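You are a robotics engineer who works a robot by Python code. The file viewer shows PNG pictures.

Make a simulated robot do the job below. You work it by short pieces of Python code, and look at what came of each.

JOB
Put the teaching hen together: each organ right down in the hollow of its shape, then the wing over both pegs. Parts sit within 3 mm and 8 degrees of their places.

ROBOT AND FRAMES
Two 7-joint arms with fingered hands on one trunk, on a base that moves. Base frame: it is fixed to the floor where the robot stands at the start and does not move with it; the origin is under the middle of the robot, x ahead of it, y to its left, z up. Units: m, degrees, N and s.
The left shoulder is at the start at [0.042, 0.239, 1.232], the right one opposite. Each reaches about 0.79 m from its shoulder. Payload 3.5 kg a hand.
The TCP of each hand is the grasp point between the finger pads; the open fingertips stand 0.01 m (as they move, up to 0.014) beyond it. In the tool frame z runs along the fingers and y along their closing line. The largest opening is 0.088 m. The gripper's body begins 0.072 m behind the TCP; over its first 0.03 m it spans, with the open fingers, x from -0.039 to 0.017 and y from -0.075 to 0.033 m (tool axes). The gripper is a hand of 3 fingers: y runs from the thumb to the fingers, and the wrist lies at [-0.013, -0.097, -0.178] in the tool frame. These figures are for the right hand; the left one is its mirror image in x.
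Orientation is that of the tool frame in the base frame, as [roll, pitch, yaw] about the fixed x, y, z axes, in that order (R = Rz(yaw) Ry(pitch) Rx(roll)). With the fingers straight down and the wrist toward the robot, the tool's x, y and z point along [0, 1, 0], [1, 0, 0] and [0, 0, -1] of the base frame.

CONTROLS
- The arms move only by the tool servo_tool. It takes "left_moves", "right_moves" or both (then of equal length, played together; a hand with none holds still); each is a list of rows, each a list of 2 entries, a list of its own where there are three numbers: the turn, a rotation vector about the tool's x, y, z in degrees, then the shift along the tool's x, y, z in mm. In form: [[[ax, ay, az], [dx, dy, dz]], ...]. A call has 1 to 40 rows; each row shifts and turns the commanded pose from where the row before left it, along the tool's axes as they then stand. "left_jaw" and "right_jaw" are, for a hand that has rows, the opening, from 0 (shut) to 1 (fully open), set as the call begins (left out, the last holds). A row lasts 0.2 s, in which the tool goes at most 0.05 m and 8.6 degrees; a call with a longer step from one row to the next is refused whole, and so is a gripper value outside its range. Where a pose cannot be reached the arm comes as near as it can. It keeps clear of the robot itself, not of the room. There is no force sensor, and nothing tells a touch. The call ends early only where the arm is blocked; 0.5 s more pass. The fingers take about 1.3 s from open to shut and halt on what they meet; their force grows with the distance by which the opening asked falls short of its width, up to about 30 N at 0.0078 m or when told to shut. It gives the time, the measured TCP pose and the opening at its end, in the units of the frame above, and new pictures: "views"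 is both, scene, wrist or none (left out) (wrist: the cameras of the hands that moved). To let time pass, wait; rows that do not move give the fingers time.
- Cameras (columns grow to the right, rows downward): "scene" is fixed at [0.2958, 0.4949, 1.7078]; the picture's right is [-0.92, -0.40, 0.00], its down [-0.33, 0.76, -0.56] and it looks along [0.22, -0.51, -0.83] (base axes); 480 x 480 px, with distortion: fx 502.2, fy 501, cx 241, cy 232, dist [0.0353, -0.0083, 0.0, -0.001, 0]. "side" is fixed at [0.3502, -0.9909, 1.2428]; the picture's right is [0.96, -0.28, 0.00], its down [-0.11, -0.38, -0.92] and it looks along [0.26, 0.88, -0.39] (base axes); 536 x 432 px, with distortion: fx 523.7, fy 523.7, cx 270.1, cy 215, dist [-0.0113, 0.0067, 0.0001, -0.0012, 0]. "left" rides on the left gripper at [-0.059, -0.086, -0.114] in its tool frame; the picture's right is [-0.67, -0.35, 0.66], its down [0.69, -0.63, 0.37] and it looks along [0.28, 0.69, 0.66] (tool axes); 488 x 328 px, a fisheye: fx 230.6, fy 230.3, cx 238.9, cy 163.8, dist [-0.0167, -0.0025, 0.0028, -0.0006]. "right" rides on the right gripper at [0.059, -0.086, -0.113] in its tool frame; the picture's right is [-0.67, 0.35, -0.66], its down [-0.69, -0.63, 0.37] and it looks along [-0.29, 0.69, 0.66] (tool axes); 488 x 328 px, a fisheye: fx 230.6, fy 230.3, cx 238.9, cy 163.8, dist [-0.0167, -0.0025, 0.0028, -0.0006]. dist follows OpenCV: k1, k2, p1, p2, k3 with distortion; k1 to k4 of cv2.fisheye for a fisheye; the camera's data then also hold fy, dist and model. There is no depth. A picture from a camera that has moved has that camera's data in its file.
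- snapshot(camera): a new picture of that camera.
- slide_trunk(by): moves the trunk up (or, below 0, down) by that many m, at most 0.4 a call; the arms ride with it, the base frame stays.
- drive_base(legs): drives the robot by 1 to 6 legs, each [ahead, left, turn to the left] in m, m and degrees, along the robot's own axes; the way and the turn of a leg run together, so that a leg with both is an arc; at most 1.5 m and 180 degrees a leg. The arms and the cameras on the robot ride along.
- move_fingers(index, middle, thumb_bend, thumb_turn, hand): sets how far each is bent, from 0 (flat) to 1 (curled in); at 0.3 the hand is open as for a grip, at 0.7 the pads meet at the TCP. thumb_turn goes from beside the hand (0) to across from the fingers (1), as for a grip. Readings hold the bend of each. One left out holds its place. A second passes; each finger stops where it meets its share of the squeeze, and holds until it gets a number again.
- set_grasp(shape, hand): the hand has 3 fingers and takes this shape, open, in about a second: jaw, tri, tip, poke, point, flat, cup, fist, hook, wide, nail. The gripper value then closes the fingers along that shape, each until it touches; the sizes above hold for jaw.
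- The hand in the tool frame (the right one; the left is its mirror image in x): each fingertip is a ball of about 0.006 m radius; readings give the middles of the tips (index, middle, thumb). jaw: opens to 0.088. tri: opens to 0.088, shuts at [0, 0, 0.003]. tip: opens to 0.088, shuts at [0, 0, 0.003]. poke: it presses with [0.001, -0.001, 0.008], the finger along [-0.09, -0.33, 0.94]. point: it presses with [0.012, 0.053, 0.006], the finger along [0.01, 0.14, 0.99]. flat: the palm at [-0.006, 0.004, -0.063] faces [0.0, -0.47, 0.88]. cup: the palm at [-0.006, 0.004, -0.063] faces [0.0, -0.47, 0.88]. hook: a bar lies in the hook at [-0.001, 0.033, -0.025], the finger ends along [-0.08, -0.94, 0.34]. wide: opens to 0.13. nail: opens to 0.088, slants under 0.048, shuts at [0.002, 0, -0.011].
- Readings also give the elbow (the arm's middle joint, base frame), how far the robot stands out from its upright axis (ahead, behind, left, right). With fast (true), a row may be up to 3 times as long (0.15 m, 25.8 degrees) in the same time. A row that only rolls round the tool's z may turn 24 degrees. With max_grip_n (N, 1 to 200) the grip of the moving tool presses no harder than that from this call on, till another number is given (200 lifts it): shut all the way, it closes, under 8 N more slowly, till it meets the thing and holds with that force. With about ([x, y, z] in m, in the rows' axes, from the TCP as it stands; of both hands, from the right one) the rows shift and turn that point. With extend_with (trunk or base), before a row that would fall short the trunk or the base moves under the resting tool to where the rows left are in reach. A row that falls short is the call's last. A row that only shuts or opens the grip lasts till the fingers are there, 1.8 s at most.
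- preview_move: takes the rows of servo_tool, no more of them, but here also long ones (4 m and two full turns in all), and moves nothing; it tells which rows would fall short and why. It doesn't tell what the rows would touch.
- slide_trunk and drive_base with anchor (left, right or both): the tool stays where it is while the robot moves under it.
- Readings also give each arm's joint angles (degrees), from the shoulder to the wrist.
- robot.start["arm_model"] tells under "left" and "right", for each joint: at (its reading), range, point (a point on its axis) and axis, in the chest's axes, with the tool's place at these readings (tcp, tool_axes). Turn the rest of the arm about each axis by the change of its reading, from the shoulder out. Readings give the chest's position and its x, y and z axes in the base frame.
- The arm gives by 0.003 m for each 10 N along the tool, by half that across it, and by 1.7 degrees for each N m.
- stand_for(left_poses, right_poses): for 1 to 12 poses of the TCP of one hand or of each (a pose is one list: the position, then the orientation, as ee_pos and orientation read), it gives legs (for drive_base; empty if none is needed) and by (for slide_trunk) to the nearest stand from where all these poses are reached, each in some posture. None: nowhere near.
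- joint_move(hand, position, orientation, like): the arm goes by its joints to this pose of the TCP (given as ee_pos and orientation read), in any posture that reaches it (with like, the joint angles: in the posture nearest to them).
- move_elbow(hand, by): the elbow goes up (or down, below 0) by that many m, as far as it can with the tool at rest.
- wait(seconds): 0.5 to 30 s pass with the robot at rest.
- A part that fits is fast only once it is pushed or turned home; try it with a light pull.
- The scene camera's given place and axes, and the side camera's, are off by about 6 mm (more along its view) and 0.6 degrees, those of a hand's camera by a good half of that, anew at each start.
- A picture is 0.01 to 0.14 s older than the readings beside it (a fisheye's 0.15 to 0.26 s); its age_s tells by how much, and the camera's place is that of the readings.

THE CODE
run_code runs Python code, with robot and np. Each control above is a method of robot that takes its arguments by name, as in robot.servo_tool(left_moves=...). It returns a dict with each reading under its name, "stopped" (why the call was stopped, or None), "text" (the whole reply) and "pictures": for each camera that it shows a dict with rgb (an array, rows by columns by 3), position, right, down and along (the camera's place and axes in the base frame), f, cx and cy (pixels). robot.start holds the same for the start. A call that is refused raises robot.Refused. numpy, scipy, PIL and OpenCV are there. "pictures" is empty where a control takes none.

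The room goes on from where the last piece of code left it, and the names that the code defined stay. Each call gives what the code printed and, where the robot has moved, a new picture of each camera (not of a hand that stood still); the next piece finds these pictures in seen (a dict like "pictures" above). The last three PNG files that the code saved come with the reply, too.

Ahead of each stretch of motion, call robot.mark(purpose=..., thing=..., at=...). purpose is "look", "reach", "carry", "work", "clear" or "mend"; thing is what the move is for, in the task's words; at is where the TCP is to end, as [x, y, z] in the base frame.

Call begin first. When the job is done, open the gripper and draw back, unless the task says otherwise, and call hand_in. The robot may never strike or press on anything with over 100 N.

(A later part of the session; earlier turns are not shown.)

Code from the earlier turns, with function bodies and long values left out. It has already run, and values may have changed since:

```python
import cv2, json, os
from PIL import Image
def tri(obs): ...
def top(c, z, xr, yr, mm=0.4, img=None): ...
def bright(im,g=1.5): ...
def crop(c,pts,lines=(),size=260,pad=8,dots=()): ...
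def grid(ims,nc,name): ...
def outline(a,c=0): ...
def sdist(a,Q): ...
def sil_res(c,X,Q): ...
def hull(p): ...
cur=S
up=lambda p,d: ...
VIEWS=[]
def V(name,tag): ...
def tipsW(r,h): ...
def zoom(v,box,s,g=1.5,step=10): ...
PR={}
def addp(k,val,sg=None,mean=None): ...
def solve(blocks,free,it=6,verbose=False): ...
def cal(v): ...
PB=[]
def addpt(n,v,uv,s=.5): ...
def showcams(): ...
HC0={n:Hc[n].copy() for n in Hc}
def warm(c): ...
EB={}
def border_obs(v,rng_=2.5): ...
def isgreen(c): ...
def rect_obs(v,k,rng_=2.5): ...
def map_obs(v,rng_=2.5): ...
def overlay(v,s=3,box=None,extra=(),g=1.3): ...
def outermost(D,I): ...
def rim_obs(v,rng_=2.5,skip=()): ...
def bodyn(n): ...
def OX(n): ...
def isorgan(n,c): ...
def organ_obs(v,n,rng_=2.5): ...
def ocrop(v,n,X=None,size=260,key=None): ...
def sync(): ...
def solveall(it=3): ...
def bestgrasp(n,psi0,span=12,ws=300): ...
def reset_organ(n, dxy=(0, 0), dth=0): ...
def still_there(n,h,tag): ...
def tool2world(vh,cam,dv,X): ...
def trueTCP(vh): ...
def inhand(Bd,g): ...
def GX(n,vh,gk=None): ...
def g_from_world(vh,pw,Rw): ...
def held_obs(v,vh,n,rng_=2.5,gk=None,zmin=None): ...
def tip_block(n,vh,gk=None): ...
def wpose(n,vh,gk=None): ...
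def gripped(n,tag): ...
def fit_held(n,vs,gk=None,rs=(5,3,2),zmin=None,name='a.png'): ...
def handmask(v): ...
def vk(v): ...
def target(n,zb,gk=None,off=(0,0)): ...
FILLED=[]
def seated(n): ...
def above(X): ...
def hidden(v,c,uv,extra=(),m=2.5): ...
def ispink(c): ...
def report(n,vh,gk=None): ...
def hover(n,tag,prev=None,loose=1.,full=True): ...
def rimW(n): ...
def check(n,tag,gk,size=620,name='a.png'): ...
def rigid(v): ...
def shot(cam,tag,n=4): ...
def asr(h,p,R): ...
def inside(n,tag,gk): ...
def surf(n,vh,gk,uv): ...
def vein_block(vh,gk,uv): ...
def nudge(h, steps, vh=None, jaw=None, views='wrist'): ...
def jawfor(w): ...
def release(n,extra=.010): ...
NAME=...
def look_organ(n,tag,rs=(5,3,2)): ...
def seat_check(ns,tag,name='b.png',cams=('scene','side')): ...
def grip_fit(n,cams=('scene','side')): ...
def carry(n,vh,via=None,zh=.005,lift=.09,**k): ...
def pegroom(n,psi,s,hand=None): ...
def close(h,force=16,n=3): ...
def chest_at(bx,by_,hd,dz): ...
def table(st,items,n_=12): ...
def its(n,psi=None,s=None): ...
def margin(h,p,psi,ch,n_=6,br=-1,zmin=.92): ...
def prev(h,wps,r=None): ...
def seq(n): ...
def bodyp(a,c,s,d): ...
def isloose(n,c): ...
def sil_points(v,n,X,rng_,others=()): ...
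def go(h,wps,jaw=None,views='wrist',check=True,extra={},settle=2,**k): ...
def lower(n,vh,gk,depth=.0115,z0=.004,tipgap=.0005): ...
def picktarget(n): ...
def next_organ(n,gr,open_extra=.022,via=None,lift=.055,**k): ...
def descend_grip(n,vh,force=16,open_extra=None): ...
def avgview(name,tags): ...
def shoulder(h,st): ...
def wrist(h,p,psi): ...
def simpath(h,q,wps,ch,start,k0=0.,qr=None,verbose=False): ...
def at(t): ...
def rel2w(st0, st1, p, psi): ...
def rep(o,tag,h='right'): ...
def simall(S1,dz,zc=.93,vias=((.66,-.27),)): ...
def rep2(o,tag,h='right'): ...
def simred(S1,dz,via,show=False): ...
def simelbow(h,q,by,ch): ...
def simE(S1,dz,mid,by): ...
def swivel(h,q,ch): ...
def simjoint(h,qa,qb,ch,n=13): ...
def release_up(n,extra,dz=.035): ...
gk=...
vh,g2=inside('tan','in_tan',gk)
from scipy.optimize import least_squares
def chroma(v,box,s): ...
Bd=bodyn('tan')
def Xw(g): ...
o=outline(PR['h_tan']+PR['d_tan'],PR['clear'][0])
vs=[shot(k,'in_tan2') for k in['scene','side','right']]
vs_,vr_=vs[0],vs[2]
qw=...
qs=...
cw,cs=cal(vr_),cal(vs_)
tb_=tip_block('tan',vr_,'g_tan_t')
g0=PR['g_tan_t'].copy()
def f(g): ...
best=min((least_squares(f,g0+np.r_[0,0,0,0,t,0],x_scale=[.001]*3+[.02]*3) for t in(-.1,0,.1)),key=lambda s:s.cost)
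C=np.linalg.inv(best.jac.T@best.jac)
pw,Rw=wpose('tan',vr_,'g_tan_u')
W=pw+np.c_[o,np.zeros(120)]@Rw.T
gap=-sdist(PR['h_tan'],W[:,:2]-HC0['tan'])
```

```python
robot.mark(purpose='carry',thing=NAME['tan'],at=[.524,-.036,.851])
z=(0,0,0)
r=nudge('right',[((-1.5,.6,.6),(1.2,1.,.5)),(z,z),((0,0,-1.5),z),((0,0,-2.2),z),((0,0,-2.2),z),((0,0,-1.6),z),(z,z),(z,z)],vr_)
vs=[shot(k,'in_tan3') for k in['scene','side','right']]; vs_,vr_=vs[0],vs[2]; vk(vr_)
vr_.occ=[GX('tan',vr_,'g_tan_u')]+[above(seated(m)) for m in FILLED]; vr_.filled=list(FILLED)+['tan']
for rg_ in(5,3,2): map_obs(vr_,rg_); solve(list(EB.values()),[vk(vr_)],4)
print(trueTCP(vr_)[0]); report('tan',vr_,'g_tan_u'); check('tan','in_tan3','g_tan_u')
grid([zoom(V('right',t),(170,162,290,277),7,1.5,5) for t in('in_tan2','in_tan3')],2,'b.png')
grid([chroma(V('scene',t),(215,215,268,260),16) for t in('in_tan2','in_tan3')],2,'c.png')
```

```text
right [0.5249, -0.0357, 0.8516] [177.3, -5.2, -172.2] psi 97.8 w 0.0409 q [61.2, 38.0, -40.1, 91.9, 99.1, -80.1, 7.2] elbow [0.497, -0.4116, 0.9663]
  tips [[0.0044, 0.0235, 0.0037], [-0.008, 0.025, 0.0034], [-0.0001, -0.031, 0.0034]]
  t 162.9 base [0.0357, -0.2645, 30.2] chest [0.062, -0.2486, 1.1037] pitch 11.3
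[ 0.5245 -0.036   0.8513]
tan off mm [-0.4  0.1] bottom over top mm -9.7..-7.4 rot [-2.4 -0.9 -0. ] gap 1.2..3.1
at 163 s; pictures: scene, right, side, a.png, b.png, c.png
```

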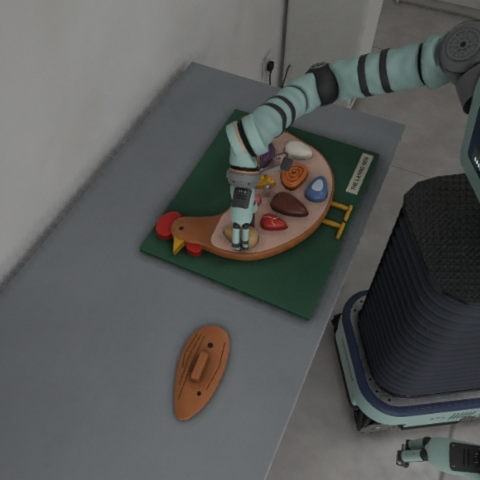

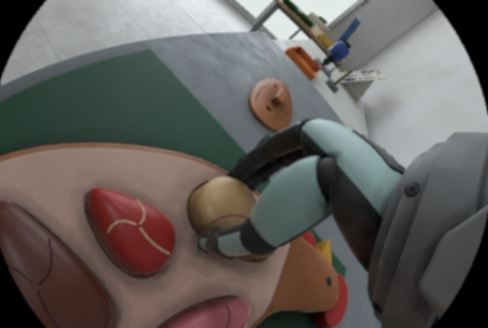

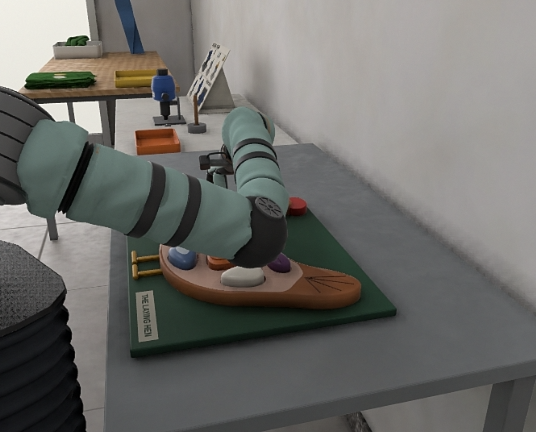

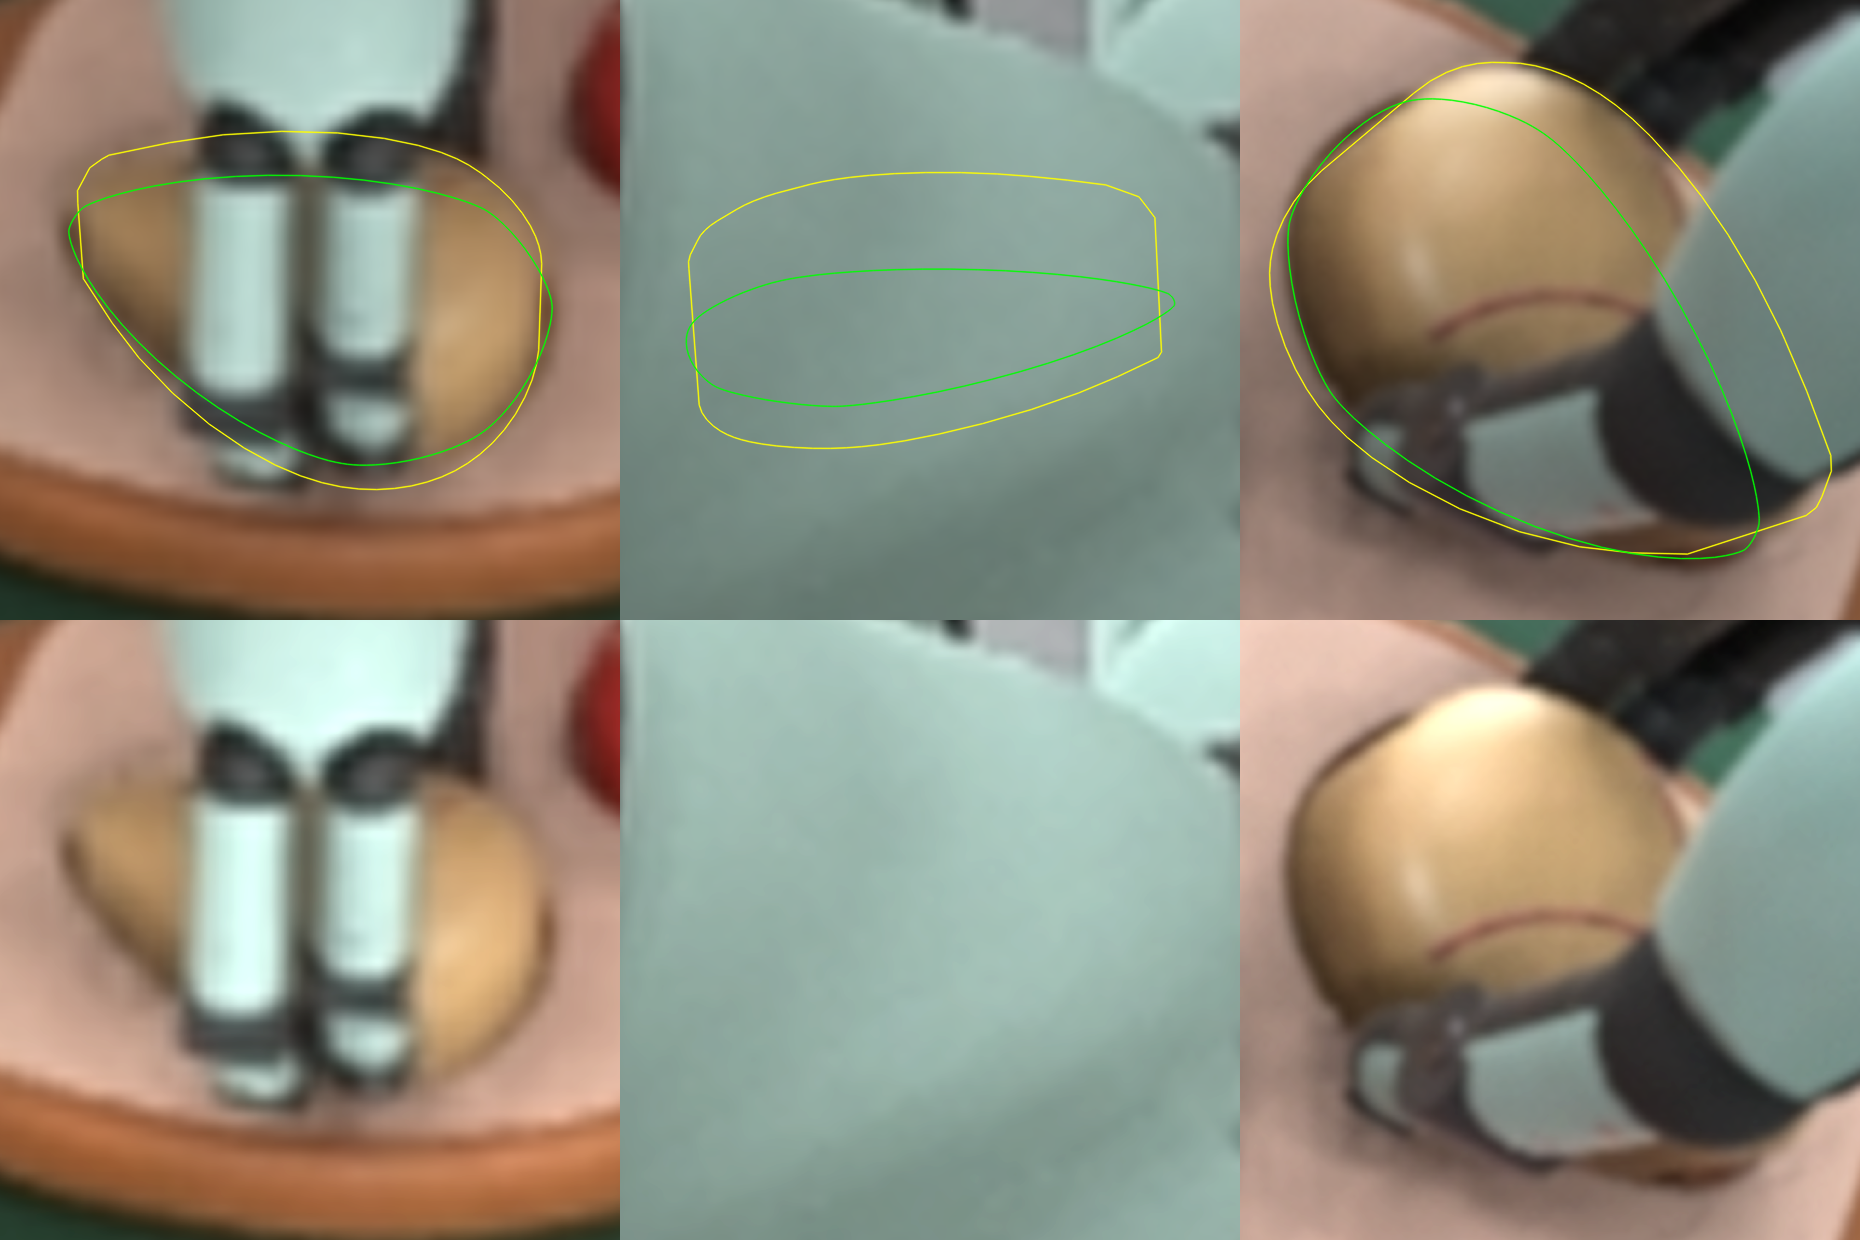

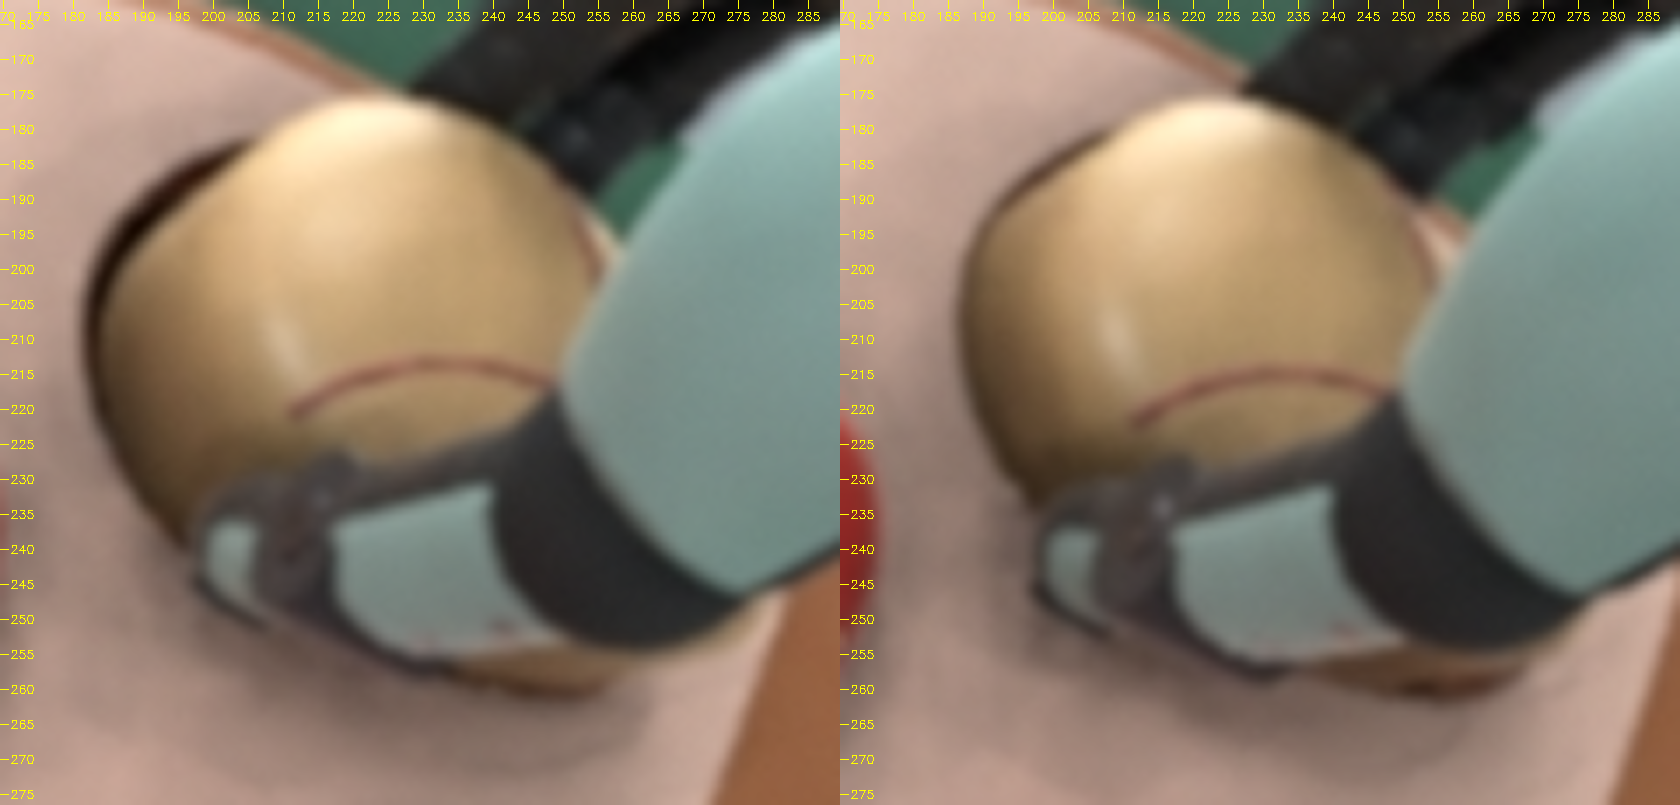

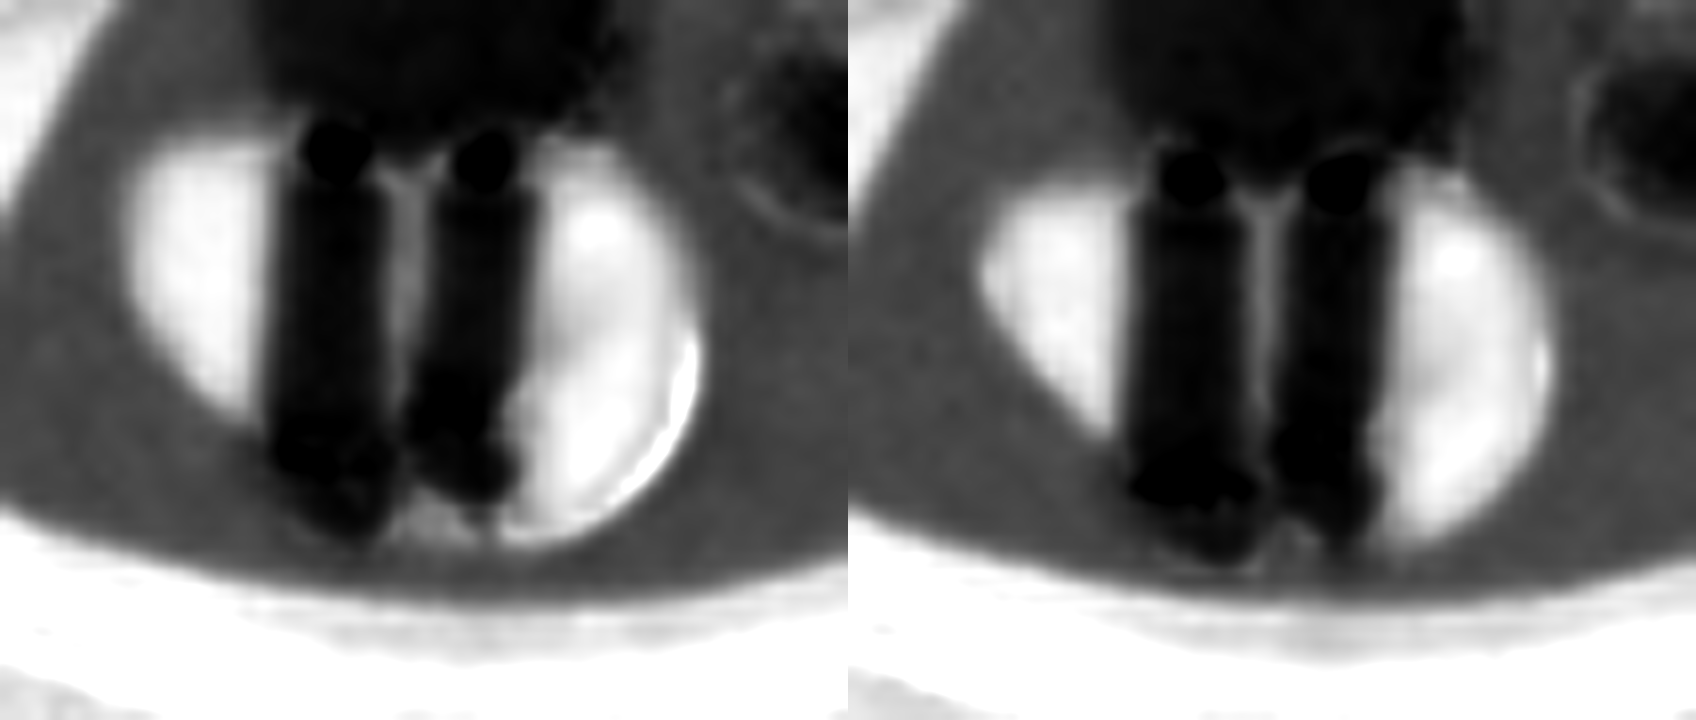

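```python
def pegviews(k):
    P=np.r_[PR['pt_peg%d'%k][:2],.86]; out=[]
    for v in VIEWS:
        if v.name in('left','right'):
            c=cal(v); d=np.linalg.norm(c.pos-P)
            if (P-c.pos)@c.R[2]>0 and d<.23:
                uv=c.proj(P)
                if 10<uv[0]<478 and 8<uv[1]<320 and np.hypot(uv[0]-239,uv[1]-164)<240:
                    hm=handmask(v)
                    if not hm[int(uv[1]),int(uv[0])]: out.append((d,v))
    return sorted(out,key=lambda t:t[0])
def ring(c0,r,z,n=48): t=np.linspace(0,2*np.pi,n,endpoint=False); return np.c_[c0[0]+r*np.cos(t),c0[1]+r*np.sin(t),np.full(n,z)]
for k,nm in((1,'a.png'),(2,'b.png')):
    L=pegviews(k); print(k,[(round(d,3),v.name,v.tag) for d,v in L]); ims=[]
    for d,v in L[:15]:
        c=cal(v); P=PR['pt_peg%d'%k]; pts=c.proj(np.vstack([ring(P,.008,.8386),ring(P,.006,.876)]))
        im=crop(c,pts,[],370,3,dots=[(c.proj(np.array([[P[0],P[1],.8386],[P[0],P[1],.8586],P])),(0,255,0))]); cv2.putText(im,v.name+' '+v.tag,(4,16),0,.5,(255,255,0),1); ims.append(im)
    grid(ims,5,nm)
```

```text
1 [(np.float64(0.112), 'right', 'in_white'), (np.float64(0.121), 'right', 'in_purple'), (np.float64(0.129), 'right', 'hov_white'), (np.float64(0.137), 'right', 'hov_purple'), (np.float64(0.161), 'left', 'in_pink'), (np.float64(0.163), 'left', 'in_pink2'), (np.float64(0.17), 'left', 'in_orange'), (np.float64(0.171), 'left', 'hov_pink'), (np.float64(0.183), 'left', 'hov_orange')]
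2 [(np.float64(0.125), 'left', 'in_pink2'), (np.float64(0.127), 'left', 'in_pink'), (np.float64(0.132), 'right', 'in_purple'), (np.float64(0.139), 'right', 'in_yellow'), (np.float64(0.139), 'left', 'hov_pink'), (np.float64(0.146), 'right', 'hov_red'), (np.float64(0.15), 'right', 'hov_purple'), (np.float64(0.153), 'right', 'hov_yellow'), (np.float64(0.215), 'right', 'in_blue'), (np.float64(0.226), 'right', 'hov_blue')]
at 163 s; pictures: a.png, b.png
```

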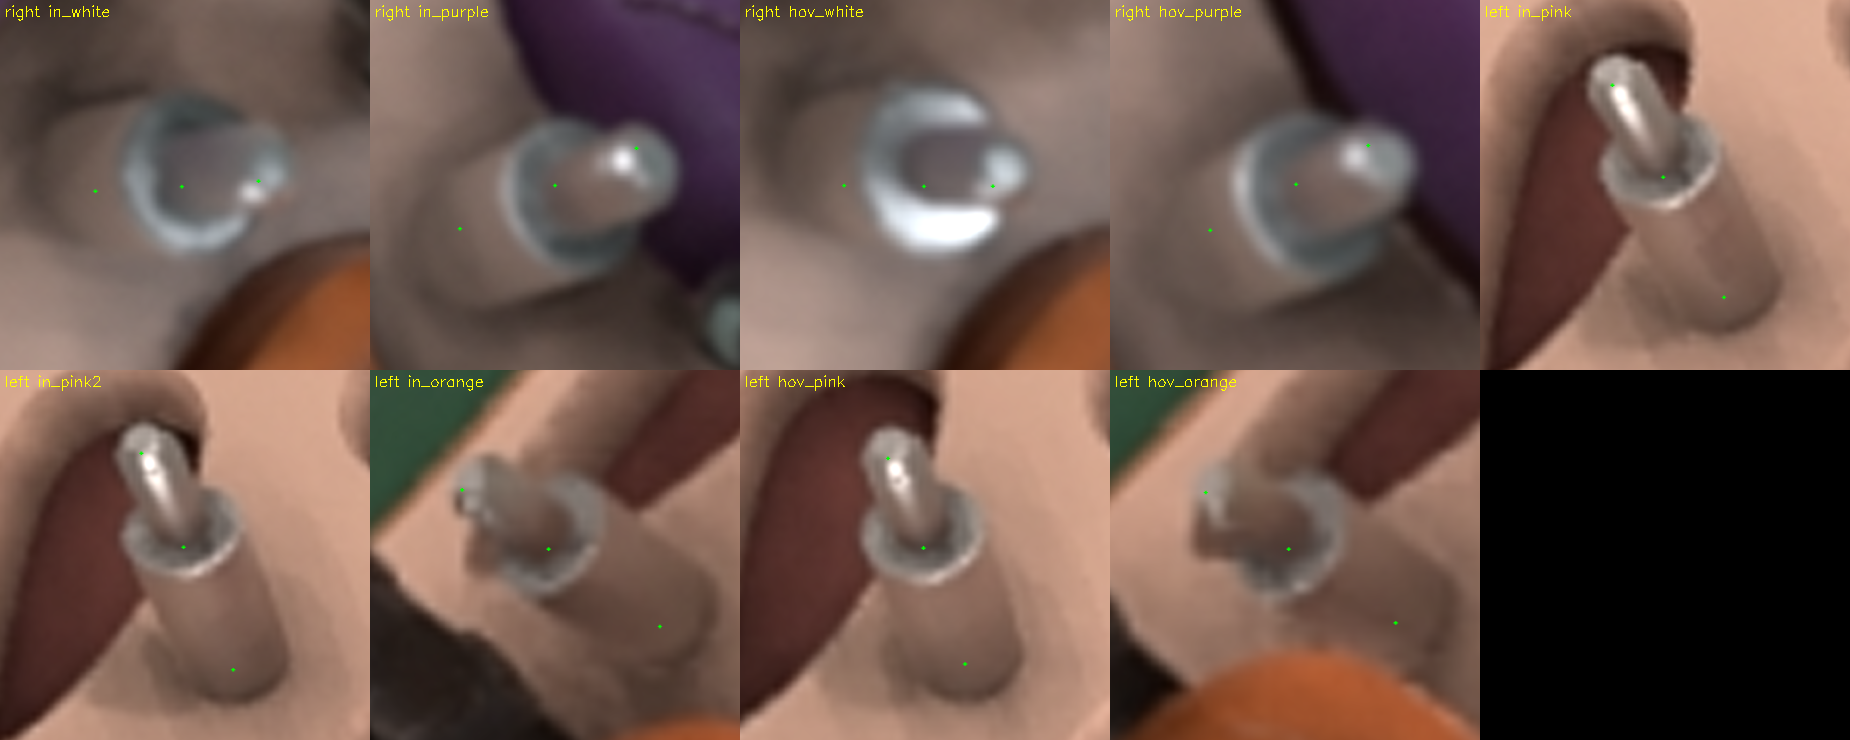

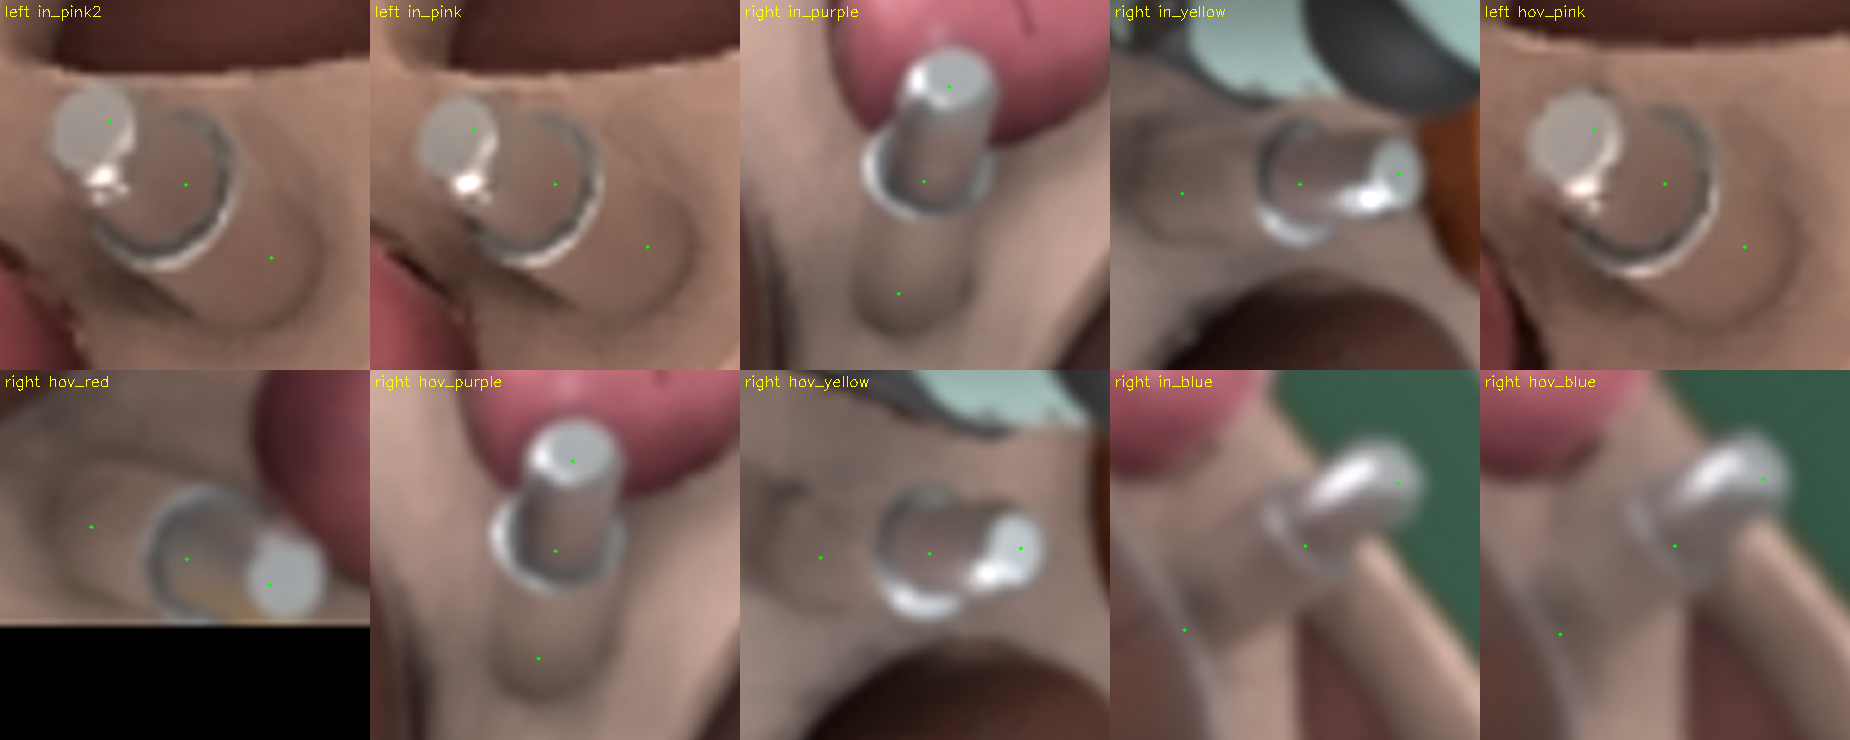

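```python
def uncrop(pts,size,pad,xy):
    lo=np.min(pts,0)-pad; hi=np.max(pts,0)+pad; ctr=(lo+hi)/2; w=(hi-lo).max(); return ctr-w/2+np.array(xy)*w/size
picks={2:{('left','in_pink2'):((91,130),(163,188)),('left','in_pink'):((85,139),(160,190)),('right','in_purple'):((215,76),(189,168)),('right','in_yellow'):((288,170),(198,182)),('left','hov_pink'):((90,138),(165,190)),('right','hov_red'):((287,207),(210,186)),('right','hov_purple'):((211,81),(189,167)),('right','hov_yellow'):((278,177),(191,181))},
1:{('right','in_white'):((268,166),(196,173)),('right','in_purple'):((282,166),(200,195)),('right','hov_white'):((263,170),(197,170)),('right','hov_purple'):((278,160),(197,195)),('left','in_pink'):((133,70),(181,162)),('left','in_pink2'):((140,68),(182,162)),('left','in_orange'):((102,112),(179,164)),('left','hov_pink'):((149,76),(183,165)),('left','hov_orange'):((107,117),(178,164))}}
PEGUV={}; PG={}
for k in(1,2):
    P=PR['pt_peg%d'%k]; obs=[[],[]]
    for key,(t_,s_) in picks[k].items():
        v=V(*key); c=cal(v); pts=c.proj(np.vstack([ring(P,.008,.8386),ring(P,.006,.876)]))
        for j,xy in enumerate((t_,s_)): uv=uncrop(pts,370,3,xy); obs[j].append((c,uv)); PEGUV[(k,j)+key]=uv
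    for j in(0,1):
        X,res=tri(obs[j]); PG[k,j]=X; print('peg',k,['top','shoulder'][j],X,np.array(res).tolist())
for j in(0,1): d=PG[1,j]-PG[2,j]; print(np.linalg.norm(d[:2]),np.degrees(np.arctan2(d[1],d[0])))
for k,nm in((1,'a.png'),(2,'b.png')):
    ims=[]; c0=(PG[k,0]+PG[k,1])/2
    for key in list(picks[k])+[('side','standC'),('scene','standC')]:
        v=V(*key); c=cal(v); P=PR['pt_peg%d'%k]; pts=c.proj(np.vstack([ring(P,.008,.8386),ring(P,.006,.876)])); rp=.0035 if k==1 else .0048
        im=crop(c,pts,[(c.proj(ring(c0,.007,PG[k,1][2])),(0,255,0)),(c.proj(ring(c0,.007,.8386)),(0,255,255)),(hull(c.proj(np.vstack([ring(c0,rp,PG[k,1][2]),ring(c0,rp,PG[k,0][2]-.004),ring(c0,rp-.0016,PG[k,0][2])]))),(255,255,0))],370,3); ims.append(im)
    grid(ims,4,nm)
```

```text
peg 1 top [ 0.542  -0.2544  0.8726] [[0.1, -0.4], [-0.3, -0.9], [-0.0, -0.3], [-0.7, -0.2], [0.4, 0.3], [0.7, 0.4], [-0.2, -0.6], [0.4, -0.1], [-0.3, -0.8]]
peg 1 shoulder [ 0.542  -0.2541  0.8598] [[-0.5, 0.0], [0.0, -0.5], [-0.3, 0.4], [0.6, -0.5], [0.2, -0.2], [0.2, -0.1], [0.1, 0.3], [0.2, -0.5], [0.3, 0.3]]
peg 2 top [ 0.5306 -0.1642  0.8732] [[0.0, -0.8], [0.2, -0.8], [-0.3, -0.7], [-0.8, 0.6], [0.7, -0.7], [-0.2, 0.6], [-0.8, -0.8], [-0.7, 0.2]]
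peg 2 shoulder [ 0.5304 -0.1642  0.8602] [[0.4, -0.6], [0.9, -0.9], [-0.3, -1.1], [-1.1, 0.4], [-0.1, -0.8], [-0.7, 0.2], [-0.1, -0.8], [-0.2, 0.5]]
0.09093461710928229 -82.82419513304414
0.09062168632954534 -82.670832083249
at 163 s; pictures: a.png, b.png
```

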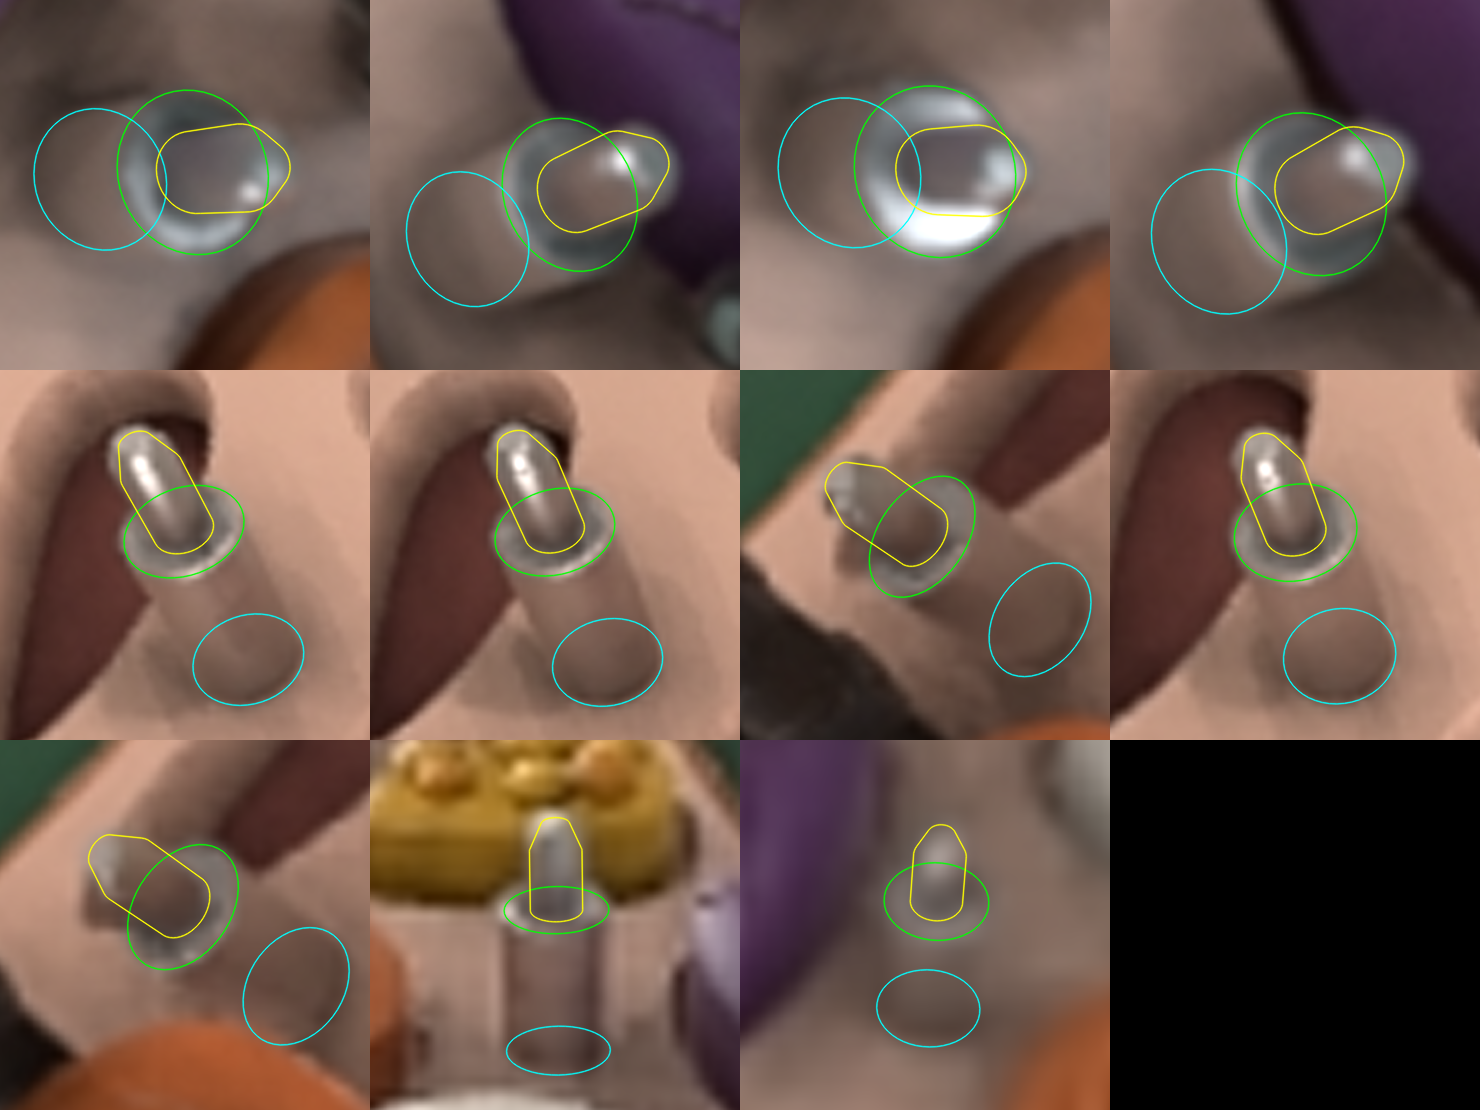

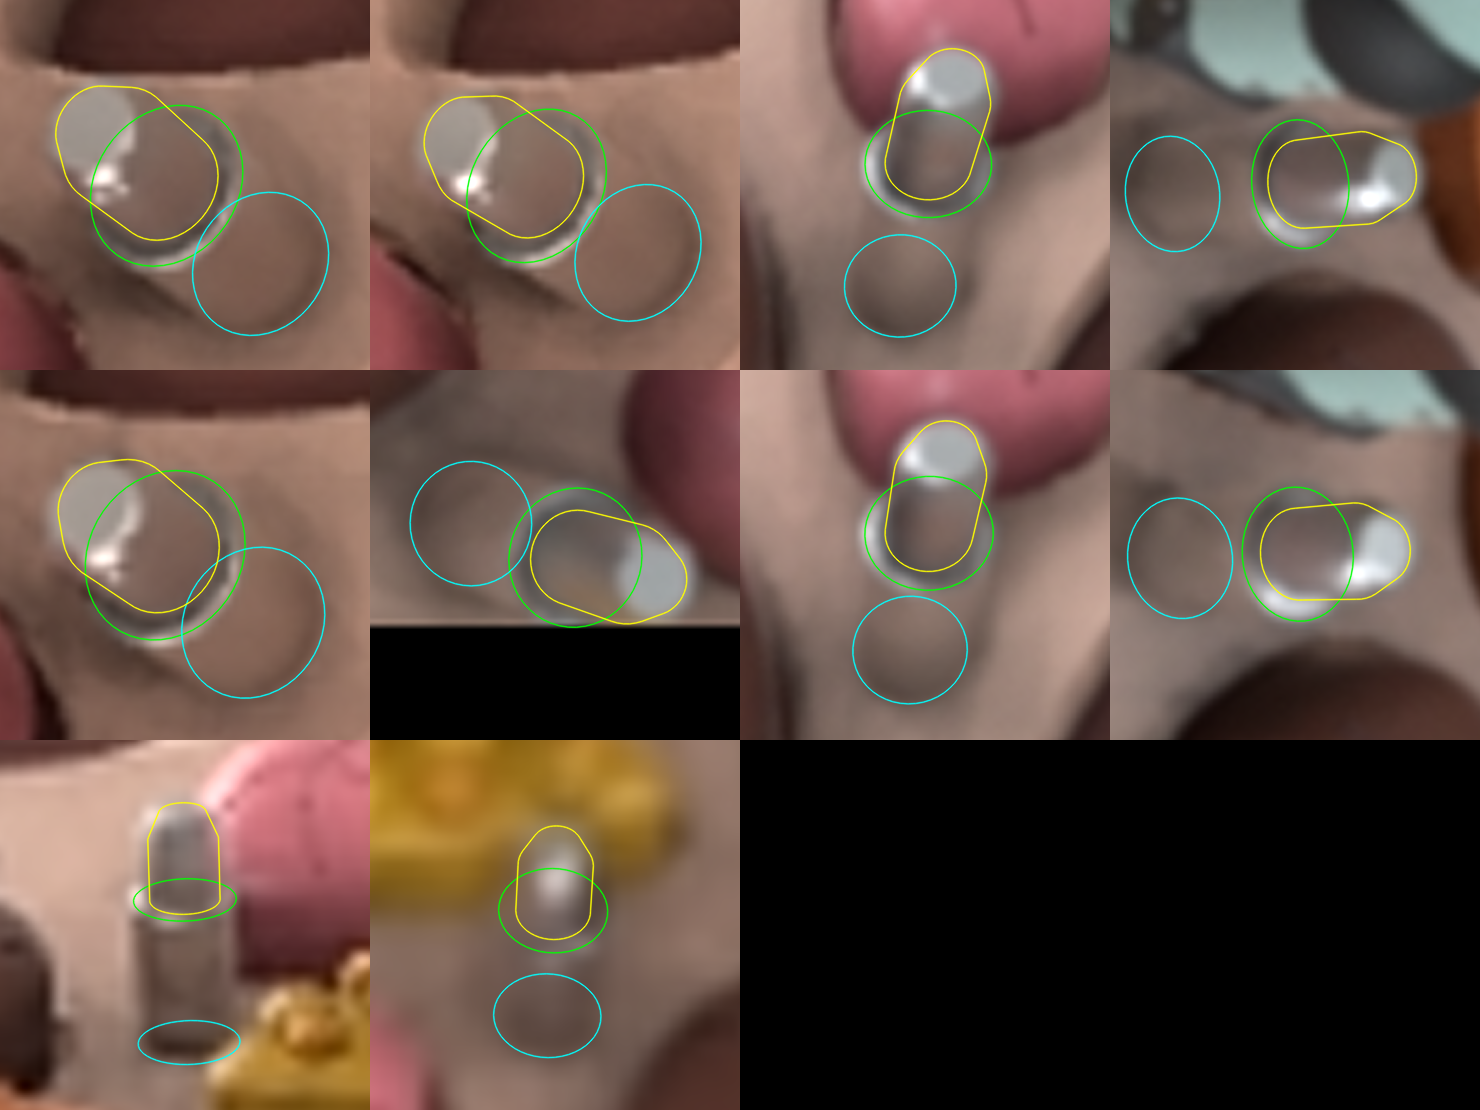

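```python
PR['pt_peg1'][:]=[.5420,-.2543,.8728]; PR['pt_peg2'][:]=[.5305,-.1642,.8730]
PB[:]=[b_ for b_ in PB if not any(k in('pt_peg1','pt_peg2') for k in b_[1])]
for k in(1,2):
    for key in picks[k]: addpt('peg%d'%k,V(*key),PEGUV[(k,0)+key],1.2)
XR=(.44,.56); YR=(.13,.35)
def topw(v,z,mm=.25,g=1.4):
    im=bright(top(cal(v),z,XR,YR,mm,np.asarray(v.rgb,np.float32)),g)
    for y in np.arange(.14,.35,.02): u=int((YR[1]-y)/mm*1000); cv2.line(im,(u,0),(u,8),(255,255,0),1); cv2.putText(im,'%d'%round(y*1000),(u-12,20),0,.4,(255,255,0),1)
    for x in np.arange(.45,.56,.02): u=int((XR[1]-x)/mm*1000); cv2.line(im,(0,u),(8,u),(255,255,0),1); cv2.putText(im,'%d'%round(x*1000),(10,u+4),0,.4,(255,255,0),1)
    cv2.putText(im,v.name+' '+v.tag,(60,im.shape[0]-8),0,.5,(255,255,0),1); return im
grid([topw(V(*k),.8073) for k in[('left','trunk1'),('left','start'),('left','prepink'),('left','prepink2'),('scene','standC'),('right','hov_tan')]],2,'a.png')
```

```text
at 163 s; pictures: a.png
```

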